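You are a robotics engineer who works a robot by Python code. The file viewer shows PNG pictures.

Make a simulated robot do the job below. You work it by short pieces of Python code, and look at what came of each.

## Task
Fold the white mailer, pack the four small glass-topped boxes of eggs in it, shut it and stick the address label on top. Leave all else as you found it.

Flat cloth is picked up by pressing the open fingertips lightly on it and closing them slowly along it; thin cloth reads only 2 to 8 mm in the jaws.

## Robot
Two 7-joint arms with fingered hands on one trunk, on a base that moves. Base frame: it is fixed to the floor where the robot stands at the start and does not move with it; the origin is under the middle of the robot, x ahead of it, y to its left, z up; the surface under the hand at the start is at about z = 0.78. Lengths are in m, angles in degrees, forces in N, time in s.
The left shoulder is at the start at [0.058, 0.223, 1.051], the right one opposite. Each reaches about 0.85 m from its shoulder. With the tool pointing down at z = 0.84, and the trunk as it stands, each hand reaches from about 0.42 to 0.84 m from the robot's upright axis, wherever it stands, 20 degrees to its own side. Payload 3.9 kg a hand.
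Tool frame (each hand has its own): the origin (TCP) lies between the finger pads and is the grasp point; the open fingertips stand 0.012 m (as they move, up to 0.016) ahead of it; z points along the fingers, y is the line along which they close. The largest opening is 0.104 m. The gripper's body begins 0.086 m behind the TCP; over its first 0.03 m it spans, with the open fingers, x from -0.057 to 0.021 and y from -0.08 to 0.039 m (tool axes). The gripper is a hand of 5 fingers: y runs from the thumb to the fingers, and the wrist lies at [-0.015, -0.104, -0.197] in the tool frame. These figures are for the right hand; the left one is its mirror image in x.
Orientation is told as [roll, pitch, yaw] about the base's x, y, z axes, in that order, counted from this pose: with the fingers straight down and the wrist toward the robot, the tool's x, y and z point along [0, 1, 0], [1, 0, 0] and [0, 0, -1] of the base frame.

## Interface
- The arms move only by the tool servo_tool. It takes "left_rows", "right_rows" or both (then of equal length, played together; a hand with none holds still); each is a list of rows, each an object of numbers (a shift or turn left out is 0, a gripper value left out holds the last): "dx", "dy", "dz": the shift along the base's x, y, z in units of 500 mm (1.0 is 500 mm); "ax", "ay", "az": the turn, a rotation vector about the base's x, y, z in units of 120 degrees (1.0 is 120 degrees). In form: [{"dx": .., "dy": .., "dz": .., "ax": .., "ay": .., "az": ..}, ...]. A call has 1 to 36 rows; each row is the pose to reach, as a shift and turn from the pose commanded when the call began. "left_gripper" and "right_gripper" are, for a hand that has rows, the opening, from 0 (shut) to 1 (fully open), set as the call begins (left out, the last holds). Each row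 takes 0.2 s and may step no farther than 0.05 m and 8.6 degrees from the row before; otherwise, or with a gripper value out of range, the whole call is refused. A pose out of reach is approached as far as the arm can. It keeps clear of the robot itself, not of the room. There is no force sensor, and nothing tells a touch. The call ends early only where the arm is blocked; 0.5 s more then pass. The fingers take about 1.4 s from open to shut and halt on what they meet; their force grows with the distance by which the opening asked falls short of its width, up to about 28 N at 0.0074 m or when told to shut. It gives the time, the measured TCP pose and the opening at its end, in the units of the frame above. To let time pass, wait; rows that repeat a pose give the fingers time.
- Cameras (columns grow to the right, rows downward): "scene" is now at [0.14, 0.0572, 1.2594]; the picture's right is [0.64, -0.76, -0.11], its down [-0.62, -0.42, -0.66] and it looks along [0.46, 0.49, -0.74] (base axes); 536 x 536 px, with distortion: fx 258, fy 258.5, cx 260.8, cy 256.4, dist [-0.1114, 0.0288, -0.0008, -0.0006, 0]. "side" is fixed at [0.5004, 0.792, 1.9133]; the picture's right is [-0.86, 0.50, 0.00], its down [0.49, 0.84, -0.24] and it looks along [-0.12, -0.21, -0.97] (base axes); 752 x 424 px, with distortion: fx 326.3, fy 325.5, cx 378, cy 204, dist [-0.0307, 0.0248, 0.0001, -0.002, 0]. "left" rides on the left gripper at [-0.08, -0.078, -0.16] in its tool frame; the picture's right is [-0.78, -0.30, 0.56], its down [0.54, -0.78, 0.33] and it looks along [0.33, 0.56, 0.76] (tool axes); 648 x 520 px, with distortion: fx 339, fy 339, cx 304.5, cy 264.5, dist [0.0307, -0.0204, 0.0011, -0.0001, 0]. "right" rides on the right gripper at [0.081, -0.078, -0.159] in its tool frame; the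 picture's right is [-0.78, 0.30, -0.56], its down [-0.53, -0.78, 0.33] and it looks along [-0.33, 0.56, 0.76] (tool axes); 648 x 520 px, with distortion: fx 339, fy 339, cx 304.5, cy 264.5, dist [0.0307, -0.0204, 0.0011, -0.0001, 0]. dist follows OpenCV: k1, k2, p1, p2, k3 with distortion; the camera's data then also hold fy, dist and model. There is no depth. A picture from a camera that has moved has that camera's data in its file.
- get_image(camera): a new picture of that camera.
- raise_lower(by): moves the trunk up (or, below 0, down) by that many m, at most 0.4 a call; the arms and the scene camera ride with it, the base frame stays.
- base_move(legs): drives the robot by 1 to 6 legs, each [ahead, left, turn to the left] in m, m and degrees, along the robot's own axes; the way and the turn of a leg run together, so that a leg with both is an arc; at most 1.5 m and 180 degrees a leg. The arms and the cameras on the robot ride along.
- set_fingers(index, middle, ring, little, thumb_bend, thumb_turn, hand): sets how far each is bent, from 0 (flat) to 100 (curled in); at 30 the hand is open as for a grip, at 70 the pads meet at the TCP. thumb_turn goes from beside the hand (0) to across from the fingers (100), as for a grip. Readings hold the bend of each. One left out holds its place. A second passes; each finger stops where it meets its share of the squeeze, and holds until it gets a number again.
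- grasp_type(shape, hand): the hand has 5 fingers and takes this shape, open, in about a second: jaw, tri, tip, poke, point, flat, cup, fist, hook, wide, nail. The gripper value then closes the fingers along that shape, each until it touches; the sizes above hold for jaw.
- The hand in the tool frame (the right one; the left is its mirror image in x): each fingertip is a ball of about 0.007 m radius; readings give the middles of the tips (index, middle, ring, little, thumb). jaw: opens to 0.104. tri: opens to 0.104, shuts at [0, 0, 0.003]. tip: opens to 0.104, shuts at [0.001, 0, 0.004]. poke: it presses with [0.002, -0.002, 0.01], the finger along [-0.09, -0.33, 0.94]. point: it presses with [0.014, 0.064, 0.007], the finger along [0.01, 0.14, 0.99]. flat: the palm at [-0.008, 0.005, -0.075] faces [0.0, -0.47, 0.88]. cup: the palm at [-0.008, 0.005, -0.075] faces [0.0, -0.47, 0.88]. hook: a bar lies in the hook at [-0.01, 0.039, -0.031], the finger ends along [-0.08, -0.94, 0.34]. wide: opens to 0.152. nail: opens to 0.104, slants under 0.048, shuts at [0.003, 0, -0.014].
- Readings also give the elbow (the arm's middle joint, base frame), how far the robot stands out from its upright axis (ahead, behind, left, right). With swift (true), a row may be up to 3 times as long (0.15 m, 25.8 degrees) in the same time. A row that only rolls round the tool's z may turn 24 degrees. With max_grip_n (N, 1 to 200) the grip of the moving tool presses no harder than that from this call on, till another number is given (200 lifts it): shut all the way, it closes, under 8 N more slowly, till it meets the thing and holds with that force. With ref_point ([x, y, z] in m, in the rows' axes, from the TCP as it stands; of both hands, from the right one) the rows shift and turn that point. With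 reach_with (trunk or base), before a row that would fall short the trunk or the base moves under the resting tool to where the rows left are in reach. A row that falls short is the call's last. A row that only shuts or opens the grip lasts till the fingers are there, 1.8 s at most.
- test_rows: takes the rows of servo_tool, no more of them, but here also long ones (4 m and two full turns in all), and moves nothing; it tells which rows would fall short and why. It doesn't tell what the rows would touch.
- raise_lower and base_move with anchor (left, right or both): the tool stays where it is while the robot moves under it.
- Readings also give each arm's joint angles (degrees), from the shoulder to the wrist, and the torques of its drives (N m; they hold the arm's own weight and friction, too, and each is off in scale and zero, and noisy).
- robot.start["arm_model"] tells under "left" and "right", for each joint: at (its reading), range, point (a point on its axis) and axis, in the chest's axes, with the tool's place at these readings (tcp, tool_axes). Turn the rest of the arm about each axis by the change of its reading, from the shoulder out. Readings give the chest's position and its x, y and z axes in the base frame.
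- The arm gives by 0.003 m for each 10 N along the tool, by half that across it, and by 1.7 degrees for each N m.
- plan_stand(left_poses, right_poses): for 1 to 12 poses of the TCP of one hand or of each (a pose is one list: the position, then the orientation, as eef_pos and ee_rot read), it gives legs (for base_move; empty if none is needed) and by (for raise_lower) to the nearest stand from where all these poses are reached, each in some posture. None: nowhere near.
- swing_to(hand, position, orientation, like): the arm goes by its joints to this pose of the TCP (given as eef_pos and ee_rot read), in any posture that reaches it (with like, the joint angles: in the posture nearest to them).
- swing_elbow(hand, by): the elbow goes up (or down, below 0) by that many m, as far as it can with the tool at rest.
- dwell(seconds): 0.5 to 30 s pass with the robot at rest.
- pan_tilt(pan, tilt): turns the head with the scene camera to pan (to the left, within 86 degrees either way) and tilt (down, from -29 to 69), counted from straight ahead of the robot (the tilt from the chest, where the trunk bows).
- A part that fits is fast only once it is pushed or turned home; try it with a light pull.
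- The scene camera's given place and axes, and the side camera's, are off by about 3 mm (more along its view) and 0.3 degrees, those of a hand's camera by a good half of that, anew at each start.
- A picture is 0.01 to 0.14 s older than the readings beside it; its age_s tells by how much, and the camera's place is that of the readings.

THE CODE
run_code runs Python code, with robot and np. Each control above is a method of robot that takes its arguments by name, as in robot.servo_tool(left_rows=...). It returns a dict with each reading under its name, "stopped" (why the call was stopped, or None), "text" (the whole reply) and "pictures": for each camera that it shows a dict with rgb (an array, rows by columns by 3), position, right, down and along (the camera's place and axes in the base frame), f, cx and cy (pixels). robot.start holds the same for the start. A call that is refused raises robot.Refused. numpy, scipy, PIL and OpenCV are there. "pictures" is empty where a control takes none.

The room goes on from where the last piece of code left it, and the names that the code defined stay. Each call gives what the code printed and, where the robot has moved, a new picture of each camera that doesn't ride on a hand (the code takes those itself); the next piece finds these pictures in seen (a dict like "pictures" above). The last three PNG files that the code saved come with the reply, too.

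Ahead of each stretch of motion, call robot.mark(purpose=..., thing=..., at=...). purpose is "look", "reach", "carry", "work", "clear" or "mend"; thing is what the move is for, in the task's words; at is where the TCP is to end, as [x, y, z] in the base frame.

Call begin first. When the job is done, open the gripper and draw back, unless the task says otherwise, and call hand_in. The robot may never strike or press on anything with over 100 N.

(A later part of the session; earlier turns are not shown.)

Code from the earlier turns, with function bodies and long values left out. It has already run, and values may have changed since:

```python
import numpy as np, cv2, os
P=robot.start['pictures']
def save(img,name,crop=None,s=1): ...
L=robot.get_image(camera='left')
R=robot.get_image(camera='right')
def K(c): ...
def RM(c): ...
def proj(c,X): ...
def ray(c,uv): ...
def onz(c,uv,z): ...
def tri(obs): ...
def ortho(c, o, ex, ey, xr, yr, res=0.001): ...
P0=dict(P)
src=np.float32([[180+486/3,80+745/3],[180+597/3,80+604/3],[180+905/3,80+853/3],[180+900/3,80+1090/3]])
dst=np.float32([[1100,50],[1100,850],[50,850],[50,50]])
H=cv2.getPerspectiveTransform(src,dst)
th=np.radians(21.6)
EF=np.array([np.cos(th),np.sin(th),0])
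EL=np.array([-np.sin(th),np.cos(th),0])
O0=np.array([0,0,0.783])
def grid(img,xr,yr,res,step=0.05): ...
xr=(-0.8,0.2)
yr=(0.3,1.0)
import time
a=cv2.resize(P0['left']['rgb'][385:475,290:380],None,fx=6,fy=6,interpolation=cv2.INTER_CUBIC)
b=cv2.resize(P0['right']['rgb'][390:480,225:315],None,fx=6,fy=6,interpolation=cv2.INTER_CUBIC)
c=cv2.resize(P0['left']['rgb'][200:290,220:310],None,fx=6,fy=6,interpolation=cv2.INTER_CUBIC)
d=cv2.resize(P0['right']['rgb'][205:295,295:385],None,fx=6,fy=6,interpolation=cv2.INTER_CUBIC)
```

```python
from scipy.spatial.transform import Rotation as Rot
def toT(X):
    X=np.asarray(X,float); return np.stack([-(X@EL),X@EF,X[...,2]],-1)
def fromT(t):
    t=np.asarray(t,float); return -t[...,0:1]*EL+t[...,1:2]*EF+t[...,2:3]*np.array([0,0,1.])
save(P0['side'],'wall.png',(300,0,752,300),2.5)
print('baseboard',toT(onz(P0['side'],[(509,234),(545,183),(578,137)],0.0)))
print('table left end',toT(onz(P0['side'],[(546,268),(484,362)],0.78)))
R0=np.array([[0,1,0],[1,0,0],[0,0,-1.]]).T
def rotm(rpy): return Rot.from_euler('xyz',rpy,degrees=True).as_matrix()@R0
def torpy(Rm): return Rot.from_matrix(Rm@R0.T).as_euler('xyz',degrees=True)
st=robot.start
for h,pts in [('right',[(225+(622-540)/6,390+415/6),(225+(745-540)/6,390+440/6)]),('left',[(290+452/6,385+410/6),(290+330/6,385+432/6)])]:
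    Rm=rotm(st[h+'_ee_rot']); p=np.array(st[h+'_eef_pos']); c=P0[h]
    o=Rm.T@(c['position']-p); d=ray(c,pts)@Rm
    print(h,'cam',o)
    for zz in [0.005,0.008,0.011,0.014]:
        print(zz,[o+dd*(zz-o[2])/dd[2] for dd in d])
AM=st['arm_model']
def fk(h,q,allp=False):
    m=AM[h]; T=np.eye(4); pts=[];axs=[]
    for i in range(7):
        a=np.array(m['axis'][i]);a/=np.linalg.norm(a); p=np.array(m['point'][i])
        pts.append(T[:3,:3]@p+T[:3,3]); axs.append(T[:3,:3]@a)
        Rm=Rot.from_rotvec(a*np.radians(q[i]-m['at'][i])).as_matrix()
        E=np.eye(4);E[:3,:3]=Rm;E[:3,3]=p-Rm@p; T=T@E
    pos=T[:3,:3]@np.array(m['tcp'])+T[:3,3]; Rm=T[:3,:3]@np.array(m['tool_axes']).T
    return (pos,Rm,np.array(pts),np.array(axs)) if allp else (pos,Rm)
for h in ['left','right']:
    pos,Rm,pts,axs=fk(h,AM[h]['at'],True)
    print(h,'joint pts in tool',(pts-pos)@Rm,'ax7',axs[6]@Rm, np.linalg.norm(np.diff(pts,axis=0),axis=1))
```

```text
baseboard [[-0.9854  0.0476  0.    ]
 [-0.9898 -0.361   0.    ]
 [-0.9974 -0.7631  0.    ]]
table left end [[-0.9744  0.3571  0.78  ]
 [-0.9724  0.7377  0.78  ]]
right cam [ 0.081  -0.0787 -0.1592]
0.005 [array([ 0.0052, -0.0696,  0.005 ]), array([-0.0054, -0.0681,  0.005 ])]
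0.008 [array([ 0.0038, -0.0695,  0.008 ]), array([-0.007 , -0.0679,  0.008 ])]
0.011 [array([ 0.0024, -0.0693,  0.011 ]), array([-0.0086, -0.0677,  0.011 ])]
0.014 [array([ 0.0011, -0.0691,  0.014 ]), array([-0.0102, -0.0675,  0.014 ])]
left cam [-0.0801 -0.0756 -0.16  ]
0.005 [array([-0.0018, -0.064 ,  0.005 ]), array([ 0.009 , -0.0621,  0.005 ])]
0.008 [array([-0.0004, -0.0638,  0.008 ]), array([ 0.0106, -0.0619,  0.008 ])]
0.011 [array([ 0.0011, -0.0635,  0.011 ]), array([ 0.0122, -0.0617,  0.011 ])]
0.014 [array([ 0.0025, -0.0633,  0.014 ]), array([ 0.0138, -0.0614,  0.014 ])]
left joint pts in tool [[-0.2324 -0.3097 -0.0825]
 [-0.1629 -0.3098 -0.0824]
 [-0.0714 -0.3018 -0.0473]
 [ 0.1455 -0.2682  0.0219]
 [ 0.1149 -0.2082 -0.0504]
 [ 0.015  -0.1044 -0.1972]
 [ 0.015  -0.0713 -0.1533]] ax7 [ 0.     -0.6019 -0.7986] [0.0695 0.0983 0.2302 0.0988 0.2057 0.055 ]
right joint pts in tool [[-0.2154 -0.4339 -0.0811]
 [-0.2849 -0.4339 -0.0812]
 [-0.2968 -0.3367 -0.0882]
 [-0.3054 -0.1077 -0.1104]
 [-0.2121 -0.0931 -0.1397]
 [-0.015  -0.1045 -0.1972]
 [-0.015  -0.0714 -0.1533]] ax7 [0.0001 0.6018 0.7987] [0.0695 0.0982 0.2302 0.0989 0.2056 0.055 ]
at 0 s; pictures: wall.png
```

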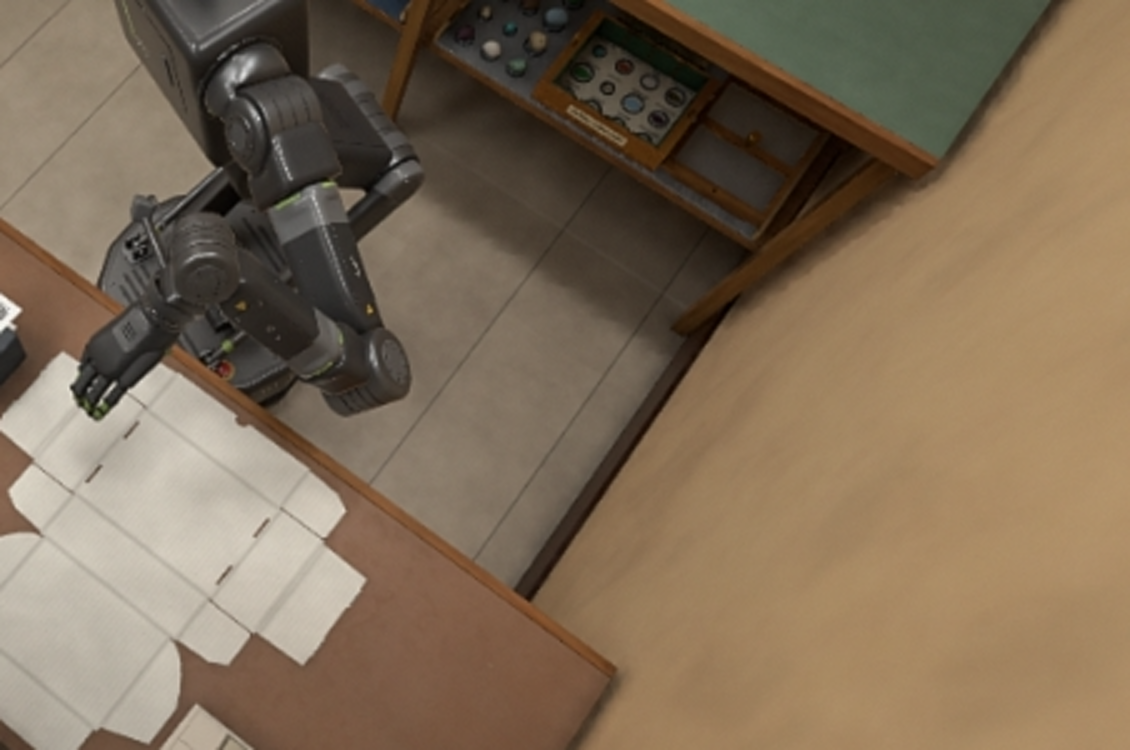

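```python
from scipy.optimize import least_squares
ZT=0.780
def RT(yaw=0,pitch=0,roll=0):
    """tool rotation in table frame (u right,v fwd,z). pitch>0: fingers tip forward; yaw>0 to left; roll about fwd axis (applied first)"""
    B=np.array([[-1,0,0],[0,1,0],[0,0,-1.]]).T
    return Rot.from_euler('z',yaw,degrees=True).as_matrix()@Rot.from_euler('x',pitch,degrees=True).as_matrix()@Rot.from_euler('y',roll,degrees=True).as_matrix()@B
TW=np.array([-EL,EF,[0,0,1.]]).T   # table->world
def ik(h,pos,Rm,q0,n=1,w=0.02):
    lo=np.array(AM[h]['range'])[:,0]+1; hi=np.array(AM[h]['range'])[:,1]-1
    mid=(lo+hi)/2; hw=(hi-lo)/2
    def f(q):
        p,Rr=fk(h,q)
        return np.r_[(p-pos)*10,Rot.from_matrix(Rr@Rm.T).as_rotvec()*2,w*((q-mid)/hw)**3]
    best=None
    for i in range(n):
        s=np.clip(q0 if i==0 else np.array(q0)+np.random.randn(7)*40,lo+1,hi-1)
        r=least_squares(f,s,bounds=(lo,hi),x_scale=50,max_nfev=60)
        if best is None or r.cost<best.cost: best=r
    return best.x,np.linalg.norm(best.fun[:3])/10,np.degrees(np.linalg.norm(best.fun[3:6])/2)
CH0=np.array(st['chest axes']).T; CP0=np.array(st['chest position'])
def chest_T(u,v,dz):
    M=np.array([[0,-1,0],[1,0,0],[0,0,1.]])
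    return M@CP0+np.array([u,v,dz]),M@CH0
def chk(h,pT,RTm,stand,q0=None):
    cp,cR=chest_T(*stand)
    q0=q0 if q0 is not None else ([40,40,-20,100,70,-70,30] if h=='left' else [40,40,-20,100,-70,70,-30])
    q,ep,er=ik(h,cR.T@(np.array(pT)-cp),cR.T@RTm,q0,3)
    el=cR@fk(h,q,True)[2][3]+cp
    return np.round(q).astype(int),round(ep,3),round(er,1),np.round(el,2)
uc=-0.347
tests=[('left',[uc-0.04,0.57,0.79],RT(-70)),('right',[uc+0.05,0.40,0.80],RT(0,25)),('right',[uc+0.05,0.42,0.84],RT(0,55)),
('right',[uc+0.12,0.545,0.85],RT(90)),('left',[uc-0.12,0.545,0.85],RT(-90)),('right',[uc+0.15,0.76,0.80],RT(50,30)),('right',[uc+0.1,0.63,0.81],RT(20)),('right',[uc+0.1,0.46,0.81],RT(20))]
t0=time.time()
for stand in [(uc,0,0),(uc,0,0.1),(uc,0.05,0.1),(uc,0.05,0.18)]:
    print(stand)
    for h,p,Rm in tests: print('  ',h,p,*chk(h,p,Rm,stand))
print(time.time()-t0)
print('sheet top right',toT(tri([(P0['scene'],(175,94.5)),(P0['side'],(342,328.3))])[0]))
```

```text
(-0.347, 0, 0)
   left [-0.38699999999999996, 0.57, 0.79] [ 79  28 -69  82  84 -63 -23] 0.0 0.0 [-0.71  0.34  0.95]
   right [-0.297, 0.4, 0.8] [ 119    3 -135  140 -150  100  -30] 0.0 0.0 [-0.12  0.37  1.14]
   right [-0.297, 0.42, 0.84] [  7  15 -53 135 -66 -62  56] 0.0 0.0 [-0.05  0.05  0.73]
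   right [-0.22699999999999998, 0.545, 0.85] [ 99  39 -89  82 -62  66 126] 0.0 0.0 [0.07 0.32 1.05]
   left [-0.46699999999999997, 0.545, 0.85] [ 86  37 -69  82 105 -76 -49] 0.0 0.0 [-0.75  0.32  1.  ]
   right [-0.19699999999999998, 0.76, 0.8] [ 82  24 -72  35 -44  41 106] 0.0 0.0 [-0.01  0.35  0.96]
   right [-0.24699999999999997, 0.63, 0.81] [ 76  29 -62  86  50 -71  31] 0.0 0.0 [0.02 0.33 0.94]
   right [-0.24699999999999997, 0.46, 0.81] [  97   46  -96  126 -131   69 -111] 0.0 0.0 [0.1  0.3  1.04]
(-0.347, 0, 0.1)
   left [-0.38699999999999996, 0.57, 0.79] [ 67  24 -66  75  77 -58 -31] 0.0 0.0 [-0.69  0.32  0.99]
   right [-0.297, 0.4, 0.8] [  4  13 -47 128 -41 -71  48] 0.0 0.0 [-0.06  0.04  0.83]
   right [-0.297, 0.42, 0.84] [   1   18  -52  119   99   55 -100] 0.0 0.0 [-0.04  0.02  0.84]
   right [-0.22699999999999998, 0.545, 0.85] [ 85  38 -85  79 -69  61 121] 0.0 0.0 [0.06 0.32 1.08]
   left [-0.46699999999999997, 0.545, 0.85] [ 74  35 -66  79  98 -71 -56] 0.0 0.0 [-0.74  0.31  1.04]
   right [-0.19699999999999998, 0.76, 0.8] [ 75  10 -45   8 -58  49  84] 0.006 1.5 [-0.08  0.36  1.03]
   right [-0.24699999999999997, 0.63, 0.81] [ 67  27 -64  81  43 -61  30] 0.0 0.0 [0.01 0.32 1.  ]
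   right [-0.24699999999999997, 0.46, 0.81] [ 63  44 -76 120  31 -71  58] 0.0 0.0 [0.09 0.26 1.  ]
(-0.347, 0.05, 0.1)
   left [-0.38699999999999996, 0.57, 0.79] [ 64  30 -67  89  72 -57 -21] 0.0 0.0 [-0.72  0.35  0.99]
   right [-0.297, 0.4, 0.8] [ -5  14 -50 133 -49 -70  49] 0.0 0.0 [-0.06  0.04  0.84]
   right [-0.297, 0.42, 0.84] [ -7  19 -54 123  90  56 -98] 0.0 0.0 [-0.03  0.03  0.85]
   right [-0.22699999999999998, 0.545, 0.85] [ 71  42 -67  93  96 -68 -49] 0.0 0.0 [0.08 0.34 1.03]
   left [-0.46699999999999997, 0.545, 0.85] [ 71  42 -67  93  96 -68 -49] 0.0 0.0 [-0.78  0.34  1.03]
   right [-0.19699999999999998, 0.76, 0.8] [ 69  29 -71  46 -39  33  96] 0.0 0.0 [0.02 0.37 1.01]
   right [-0.24699999999999997, 0.63, 0.81] [ 68  34 -71  94  41 -62  41] 0.0 0.0 [0.04 0.35 1.01]
   right [-0.24699999999999997, 0.46, 0.81] [ 35  36 -49 130  21 -84  42] 0.0 0.0 [0.06 0.24 0.91]
(-0.347, 0.05, 0.18)
   left [-0.38699999999999996, 0.57, 0.79] [ 55  26 -64  80  69 -52 -31] 0.0 0.0 [-0.7   0.33  1.02]
   right [-0.297, 0.4, 0.8] [ -4  18 -52 119 -54 -63  65] 0.0 0.0 [-0.04  0.05  0.92]
   right [-0.297, 0.42, 0.84] [ -8  17 -51 107  79  54 -80] 0.0 0.0 [-0.04  0.02  0.92]
   right [-0.22699999999999998, 0.545, 0.85] [ 72  41 -81  86 -79  55 123] 0.0 0.0 [0.07 0.34 1.11]
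   left [-0.46699999999999997, 0.545, 0.85] [ 61  38 -64  86  90 -64 -56] 0.0 0.0 [-0.76  0.32  1.07]
   right [-0.19699999999999998, 0.76, 0.8] [ 66  13 -58  13 -38  47  75] 0.0 0.1 [-0.07  0.38  1.06]
   right [-0.24699999999999997, 0.63, 0.81] [ 38  14 -31  86  19 -67  10] 0.0 0.0 [-0.06  0.27  0.96]
   right [-0.24699999999999997, 0.46, 0.81] [  67   44  -99  120 -163   62 -105] 0.001 0.9 [0.09 0.32 1.09]
20.077604293823242
sheet top right [-0.5489  0.8948  1.0561]
at 0 s; pictures: none, as the robot has not moved
```

```python
LOG=[]
def show(r,keys=None):
    print('t',r['t'],'stopped',r['stopped'])
    for h in ['left','right']:
        print(' ',h,'T',toT(np.array(r[h+'_eef_pos'])),'rot',r[h+'_ee_rot'],'w',r[h+'_grip_width'],'q',r[h+'_joint angles'],'tau',r[h+'_joint torques'])
    for k in (keys or []): print(' ',k,r[k])
robot.mark(purpose='reach',thing='white mailer',at=[0.24,0.45,0.97])
r=robot.raise_lower(by=0.1); LOG.append(r)
show(r,['chest position','chest axes','trunk travel left (down, up)','stands out'])
M90=np.array([[0,1,0],[-1,0,0],[0,0,1.]])  # table-like frame -> robot frame at heading 0
pr=np.array([0.44,-0.13,0.98]); Rr=M90@RT(10,20)
cp=np.array(r['chest position']);cR=np.array(r['chest axes']).T
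print(ik('right',cR.T@(pr-cp),cR.T@Rr,[20,30,-45,125,0,-80,45]))
print(torpy(Rr))
```

```text
t 1.8 stopped None
  left T [-0.2243  0.4858  1.0656] rot [-0.1, 0.1, -0.1] w 0.1035 q [19.4, 73.5, 18.0, 127.3, 75.6, -96.8, 30.8] tau [6.19, 11.92, 5.69, 0.39, -0.34, 0.57, 0.07]
  right T [0.121  0.482  1.0671] rot [0.0, 0.0, 0.0] w 0.1039 q [107.9, 8.5, -88.1, 92.5, -111.8, 89.4, -96.3] tau [24.8, 0.95, 9.5, -0.61, -0.57, 0.09, 0.02]
  chest position [-0.0139, 0.0025, 1.1596]
  chest axes [[0.9986, -0.0001, -0.052], [0.0, 1.0, -0.0022], [0.052, 0.0022, 0.9986]]
  trunk travel left (down, up) [-0.275, 0.116]
  stands out [0.569, 0.382, 0.617, 0.303]
(array([ 54.4331,  46.5236, -54.5443, 138.626 ,  23.718 , -87.5424,  61.3595]), np.float64(7.074776394095663e-05), np.float64(0.010951566609406469))
[  0. -20.  10.]
at 2 s; pictures: scene, side
```

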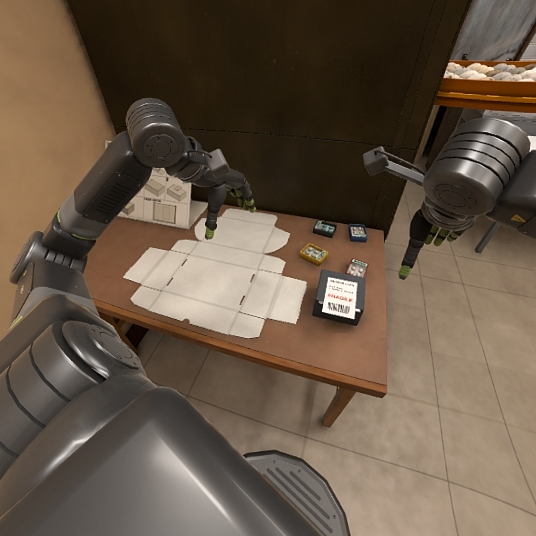

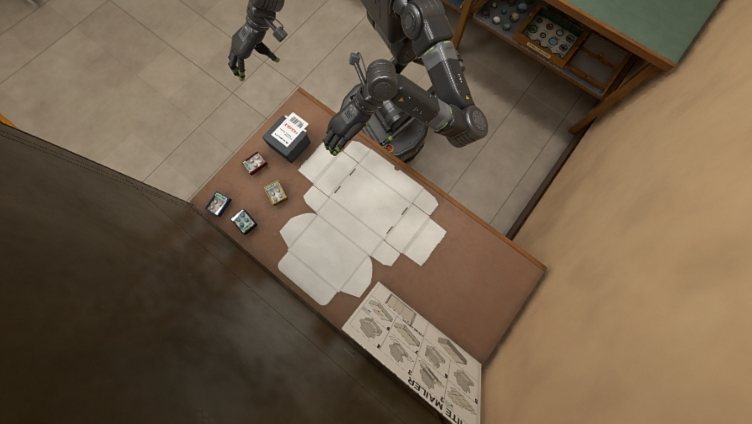

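```python
CMD={'left':[np.array([0.3690,0.3877,1.0670]),rotm([0,0,0])],'right':[np.array([0.4925,0.063,1.068]),rotm([0,0,0])]}
from scipy.spatial.transform import Slerp
def rows_from(h,poses):
    p0,Rc=CMD[h]; out=[]
    for p,Rm in poses:
        d=(np.asarray(p)-p0)/0.5; a=np.degrees(Rot.from_matrix(Rm@Rc.T).as_rotvec())/120
        out.append(dict(dx=float(d[0]),dy=float(d[1]),dz=float(d[2]),ax=float(a[0]),ay=float(a[1]),az=float(a[2])))
    return out
def seg(a,b,n=None,ds=0.035,da=7.0,ease=False):
    ang=np.degrees(Rot.from_matrix(b[1]@a[1].T).magnitude()); dist=np.linalg.norm(np.array(b[0])-a[0])
    if n is None: n=max(1,int(np.ceil(max(dist/ds,ang/da)-1e-9)))
    s=Slerp([0,1],Rot.from_matrix([a[1],b[1]]))
    ts=np.arange(1,n+1)/n
    return [(np.array(a[0])+(np.array(b[0])-a[0])*t,s(t).as_matrix()) for t in ts]
def servoW(left=None,right=None,quiet=False,**kw):
    global last
    d={k:list(v) for k,v in (('left',left),('right',right)) if v}
    n=max(len(v) for v in d.values())
    for k in d: d[k]+= [d[k][-1]]*(n-len(d[k]))
    for s in range(0,n,36):
        args={k+'_rows':rows_from(k,v[s:s+36]) for k,v in d.items()}
        r=robot.servo_tool(**args,**(kw if s==0 else {k:v for k,v in kw.items() if 'gripper' not in k})); LOG.append(r); last=r
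        if r['stopped'] or 'short' in r['text']:
            print('!!',r['text'][:700]); 
            return r
        for k,v in d.items(): CMD[k]=[np.array(v[s:s+36][-1][0]),v[s:s+36][-1][1]]
    if not quiet:
        for k in d:
            print(k,'err',(np.array(r[k+'_eef_pos'])-CMD[k][0])@TW*1000,'rot',np.degrees(Rot.from_matrix(rotm(r[k+'_ee_rot'])@CMD[k][1].T).as_rotvec())@TW,'w',r[k+'_grip_width'],'q',r[k+'_joint angles'])
    return r
robot.mark(purpose='reach',thing='white mailer',at=[0.43,-0.15,0.98])
pr=np.array([0.43,-0.15,0.98])
r=robot.swing_to(hand='right',position=pr.tolist(),orientation=[0,-20,10],like=[35,35,-45,135,10,-88,50]); LOG.append(r)
show(r,['stands out','right_elbow']); print(r['text'][:300])
CMD['right']=[pr,rotm([0,-20,10])]
```

```text
t 6.8 stopped None
  left T [-0.225   0.4852  1.0666] rot [0.0, 0.0, 0.0] w 0.1035 q [19.0, 73.1, 18.4, 127.2, 75.3, -96.9, 30.5] tau [5.71, 12.03, 5.53, 0.44, -0.41, 0.68, 0.0]
  right T [0.2962 0.3431 0.9798] rot [0.0, -20.1, 10.0] w 0.1037 q [46.3, 48.4, -45.6, 141.2, 24.2, -87.0, 56.5] tau [15.57, 3.43, 7.67, 1.68, -0.7, 0.66, 0.0]
  stands out [0.5, 0.381, 0.615, 0.534]
  right_elbow [0.1931, -0.4604, 1.0044]
t: 6.8
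left_eef_pos: [0.3683, 0.3878, 1.0666]
left_ee_rot: [0.0, 0.0, 0.0]
left_grip_width: 0.1035
left_shape: jaw
left_bend: [30.0, 30.0, 30.0, 30.0, 30.0, 97.0]
left_fingertips: [[-0.006, 0.0583, 0.003], [0.0111, 0.0594, 0.004], [0.0275, 0.0597, 0.0002], [0.043, 0.0573, -0.0194], [-0.0006, -0.0591
at 7 s; pictures: scene, side
```

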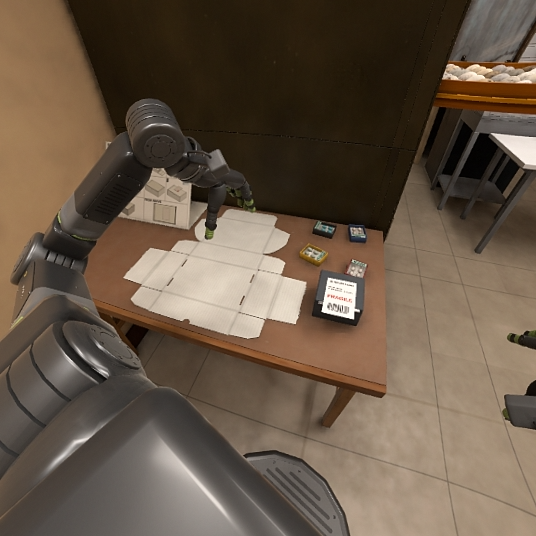

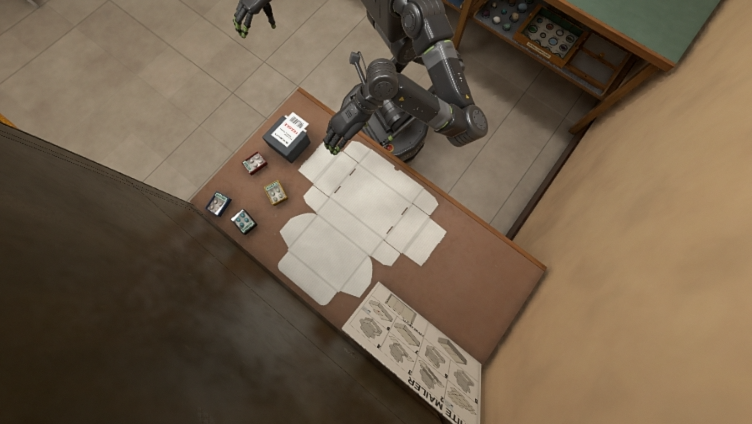

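```python
CMD['left']=[np.array([0.3685,0.3877,1.0665]),rotm([0,0,0])]
robot.mark(purpose='reach',thing='white mailer',at=[0.49,0.12,0.95])
r=servoW(left=seg(CMD['left'],(np.array([0.49,0.12,0.95]),rotm([0,0,-50]))))
show(r,['stands out','left_elbow'])
if r['stands out'][2]<0.56:
    tgt=fromT(np.array([-0.347,0.04,0]))[:2]-np.array([0.001,0])
    hh=np.radians(21.6/2); Rz=np.array([[np.cos(hh),np.sin(hh)],[-np.sin(hh),np.cos(hh)]])
    al=Rz@tgt/(np.sin(hh)/hh); print(al)
    robot.mark(purpose='reach',thing='white mailer',at=fromT(np.array([-0.467,0.53,0.95])).tolist())
    r=robot.base_move(legs=[[float(al[0]),float(al[1]),21.6]]); LOG.append(r)
    show(r,['robot x, y, heading','stands out','chest position','chest axes'])
    print(toT(np.r_[r['robot x, y, heading'][:2],0]))
```

```text
left err [-1.5381 -0.8968  1.3   ] rot [ 0.2214 -0.0314  0.2002] w 0.1038 q [54.2, 35.0, -38.5, 107.2, 63.5, -84.2, 0.3]
t 9.9 stopped None
  left T [0.0673 0.4989 0.9513] rot [0.2, -0.1, -49.8] w 0.1038 q [54.2, 35.0, -38.5, 107.2, 63.5, -84.2, 0.3] tau [12.77, 3.27, 6.11, 3.49, 0.07, 0.71, 0.05]
  right T [0.2997 0.3461 0.9801] rot [0.1, -20.0, 10.1] w 0.1037 q [46.3, 48.4, -45.5, 141.1, 24.3, -87.0, 56.4] tau [15.35, 3.74, 7.05, 1.61, -0.78, 0.59, 0.02]
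  stands out [0.568, 0.381, 0.48, 0.535]
  left_elbow [0.2459, 0.4027, 0.9971]
[-0.0269  0.3506]
t 12.7 stopped None
  left T [-0.4724  0.5243  0.9508] rot [0.1, -0.2, -27.5] w 0.1038 q [54.2, 35.0, -38.5, 107.1, 63.5, -84.2, 0.3] tau [13.15, 3.16, 5.99, 3.36, 0.0, 0.79, 0.04]
  right T [-0.2022  0.47    0.9795] rot [-0.1, -20.0, 32.4] w 0.1037 q [46.4, 48.3, -45.6, 141.1, 24.3, -87.0, 56.4] tau [15.65, 3.21, 7.65, 1.49, -0.81, 0.5, 0.01]
  robot x, y, heading [-0.0918, 0.3333, 22.3]
  stands out [0.569, 0.381, 0.48, 0.534]
  chest position [-0.1068, 0.3307, 1.161]
  chest axes [[0.924, 0.379, -0.0508], [-0.3795, 0.9252, -0.0004], [0.0468, 0.0196, 0.9987]]
[-0.3437  0.0373  0.    ]
at 13 s; pictures: scene, side
```

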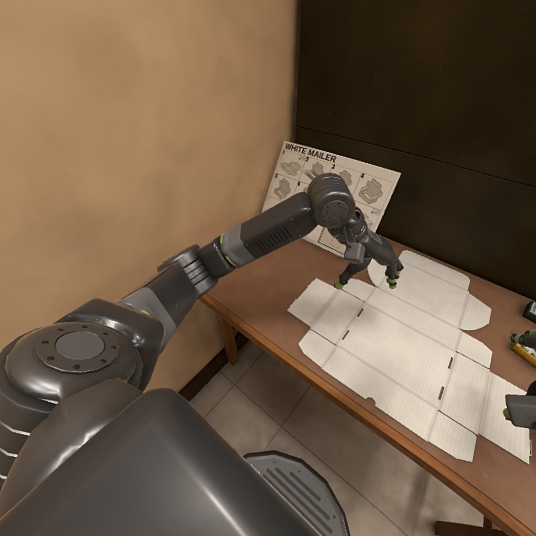

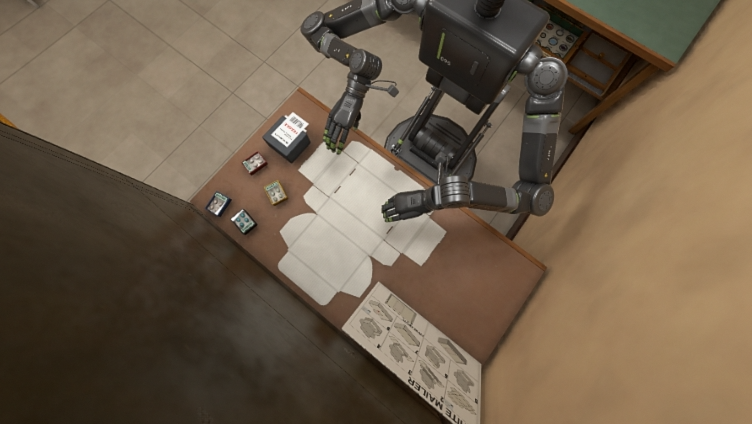

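```python
P1={'scene':seen['scene'],'side':seen['side']}
r_base=r
robot.mark(purpose='look',thing='white mailer',at=r['right_eef_pos'])
r=robot.pan_tilt(pan=0,tilt=50); LOG.append(r); last=r
def cam(k): return robot.get_image(camera=k)['pictures'][k]
P2={k:cam(k) for k in ['left','right','scene']}
show(r,['robot x, y, heading'])
save(P2['left'],'l.png',None,1.6); save(P2['right'],'r.png',None,1.6)
save(P1['scene'],'sheet.png',(255,130,415,270),6)
for h in ['left','right']:
    c=P2[h]; Rm=rotm(r[h+'_ee_rot']); print(h,Rm.T@(c['position']-np.array(r[h+'_eef_pos'])), RM(c)@Rm)
```

```text
t 14.2 stopped None
  left T [-0.4728  0.5249  0.9508] rot [0.1, -0.1, -27.5] w 0.1038 q [54.2, 35.0, -38.6, 107.1, 63.5, -84.3, 0.3] tau [13.15, 2.91, 6.02, 3.16, 0.02, 0.78, 0.01]
  right T [-0.2     0.47    0.9794] rot [0.1, -20.1, 32.3] w 0.1037 q [46.4, 48.4, -45.5, 141.1, 24.3, -87.0, 56.4] tau [15.31, 3.25, 7.36, 1.44, -0.8, 0.55, 0.01]
  robot x, y, heading [-0.0918, 0.3333, 22.3]
left [-0.0816 -0.078  -0.1608] [[-0.7758 -0.2957  0.5574]
 [ 0.5353 -0.7763  0.3332]
 [ 0.3341  0.5568  0.7605]]
right [ 0.0822 -0.0779 -0.1595] [[-0.7745  0.2981 -0.5579]
 [-0.5372 -0.7758  0.3311]
 [-0.3341  0.556   0.761 ]]
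at 14 s; pictures: scene, side, l.png, r.png, sheet.png
```

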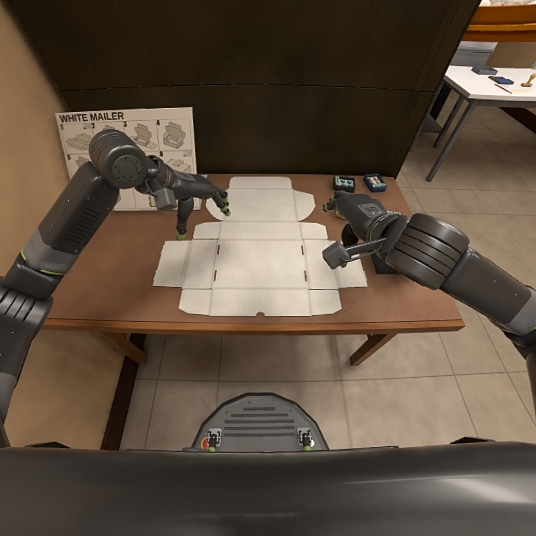

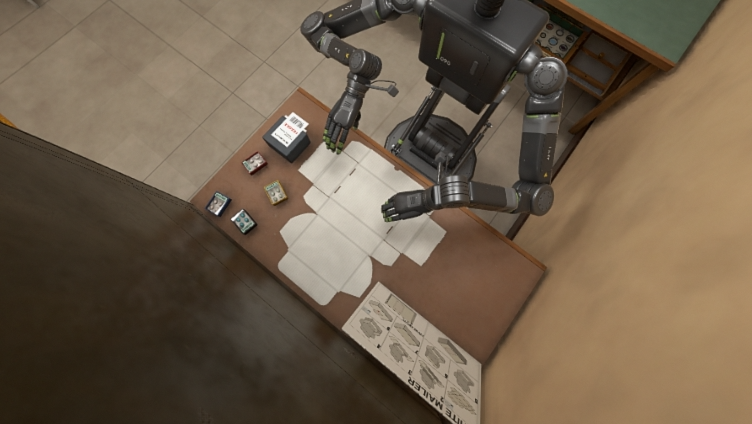

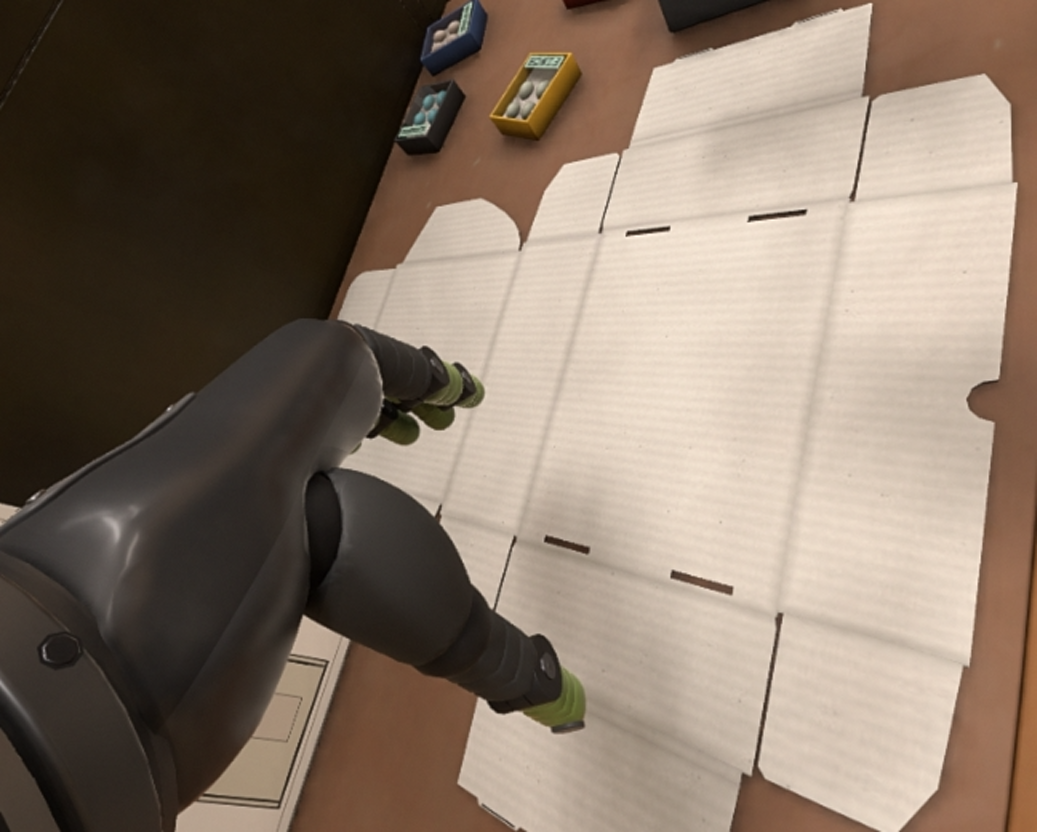

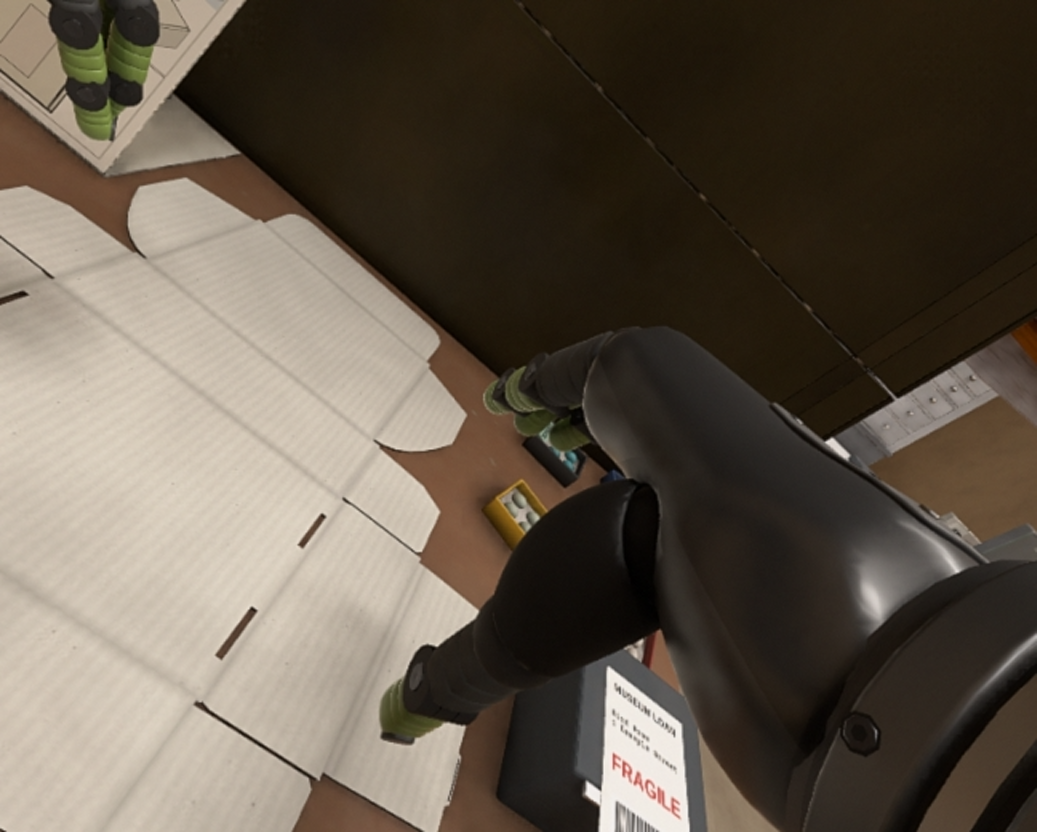

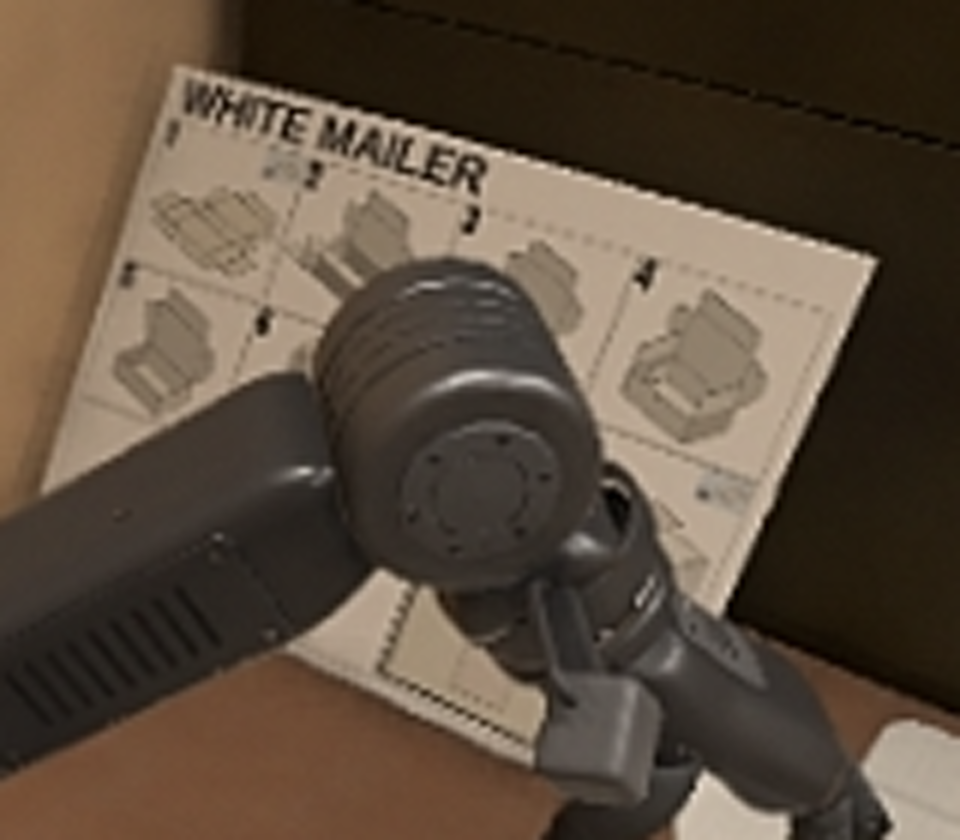

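```python
save(P2['right'],'nail.png',(20,20,120,100),10)
def darkblob(c,uv,rad=28):
    g=c['rgb'].astype(float).mean(2); x,y=int(uv[0]),int(uv[1])
    x0=max(0,x-rad);y0=max(0,y-rad)
    w=g[y0:y+rad,x0:x+rad]; thr=(np.median(w)+w.min())/2
    n,lab=cv2.connectedComponents((w<thr).astype(np.uint8))
    best=min(range(1,n),key=lambda i:np.min(np.hypot(*(np.argwhere(lab==i)-[y-y0,x-x0]).T)))
    m=cv2.dilate((lab==best).astype(np.uint8),np.ones((3,3)))>0
    wt=np.clip(np.median(w)-w,0,None)*m; yy,xx=np.mgrid[:w.shape[0],:w.shape[1]]
    return np.array([(wt*xx).sum()/wt.sum()+x0,(wt*yy).sum()/wt.sum()+y0])
obsRF=[(P2['left'],darkblob(P2['left'],(777/1.6,215/1.6))),(P2['right'],darkblob(P2['right'],(236/1.6,633/1.6))),(P0['left'],darkblob(P0['left'],(601/1.5,535/1.5)))]
obsRB=[(P2['left'],darkblob(P2['left'],(648/1.6,231/1.6))),(P2['right'],darkblob(P2['right'],(312/1.6,530/1.6))),(P0['left'],darkblob(P0['left'],(517/1.5,458/1.5)))]
obsLB=[(P2['left'],darkblob(P2['left'],(567/1.6,545/1.6))),(P0['left'],darkblob(P0['left'],(336/1.5,682/1.5),18))]
for o in [obsRF,obsRB,obsLB]:
    X,e=tri(o); print(toT(X),e, [toT(onz(c,uv,0.782))[:2] for c,uv in o])
print(toT(onz(P2['left'],darkblob(P2['left'],(702/1.6,582/1.6)),0.782)))
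xr=(-0.66,-0.04);yr=(0.34,0.96)
save(grid(ortho(P2['left'],[0,0,0.782],-EL,EF,xr,yr,0.0005),xr,yr,0.0005),'ol.png')
save(grid(ortho(P2['right'],[0,0,0.782],-EL,EF,xr,yr,0.0005),xr,yr,0.0005),'or.png')
```

```text
[-0.2291  0.498   0.7836] [array([0.4, 1.4]), array([ 4.5, -2.8]), array([2.2, 2.6])] [array([-0.226 ,  0.4991]), array([-0.2307,  0.4945]), array([-0.2289,  0.5018])]
[-0.2294  0.5837  0.7841] [array([0.9, 1.4]), array([ 3.6, -1.7]), array([1.1, 1.8])] [array([-0.2257,  0.5863]), array([-0.2313,  0.5806]), array([-0.2291,  0.5875])]
[-0.4656  0.5852  0.7853] [array([-1. , -0.4]), array([0.6, 0.7])] [array([-0.4656,  0.5856]), array([-0.4688,  0.5885])]
[-0.4656  0.499   0.782 ]
at 14 s; pictures: nail.png, ol.png, or.png
```

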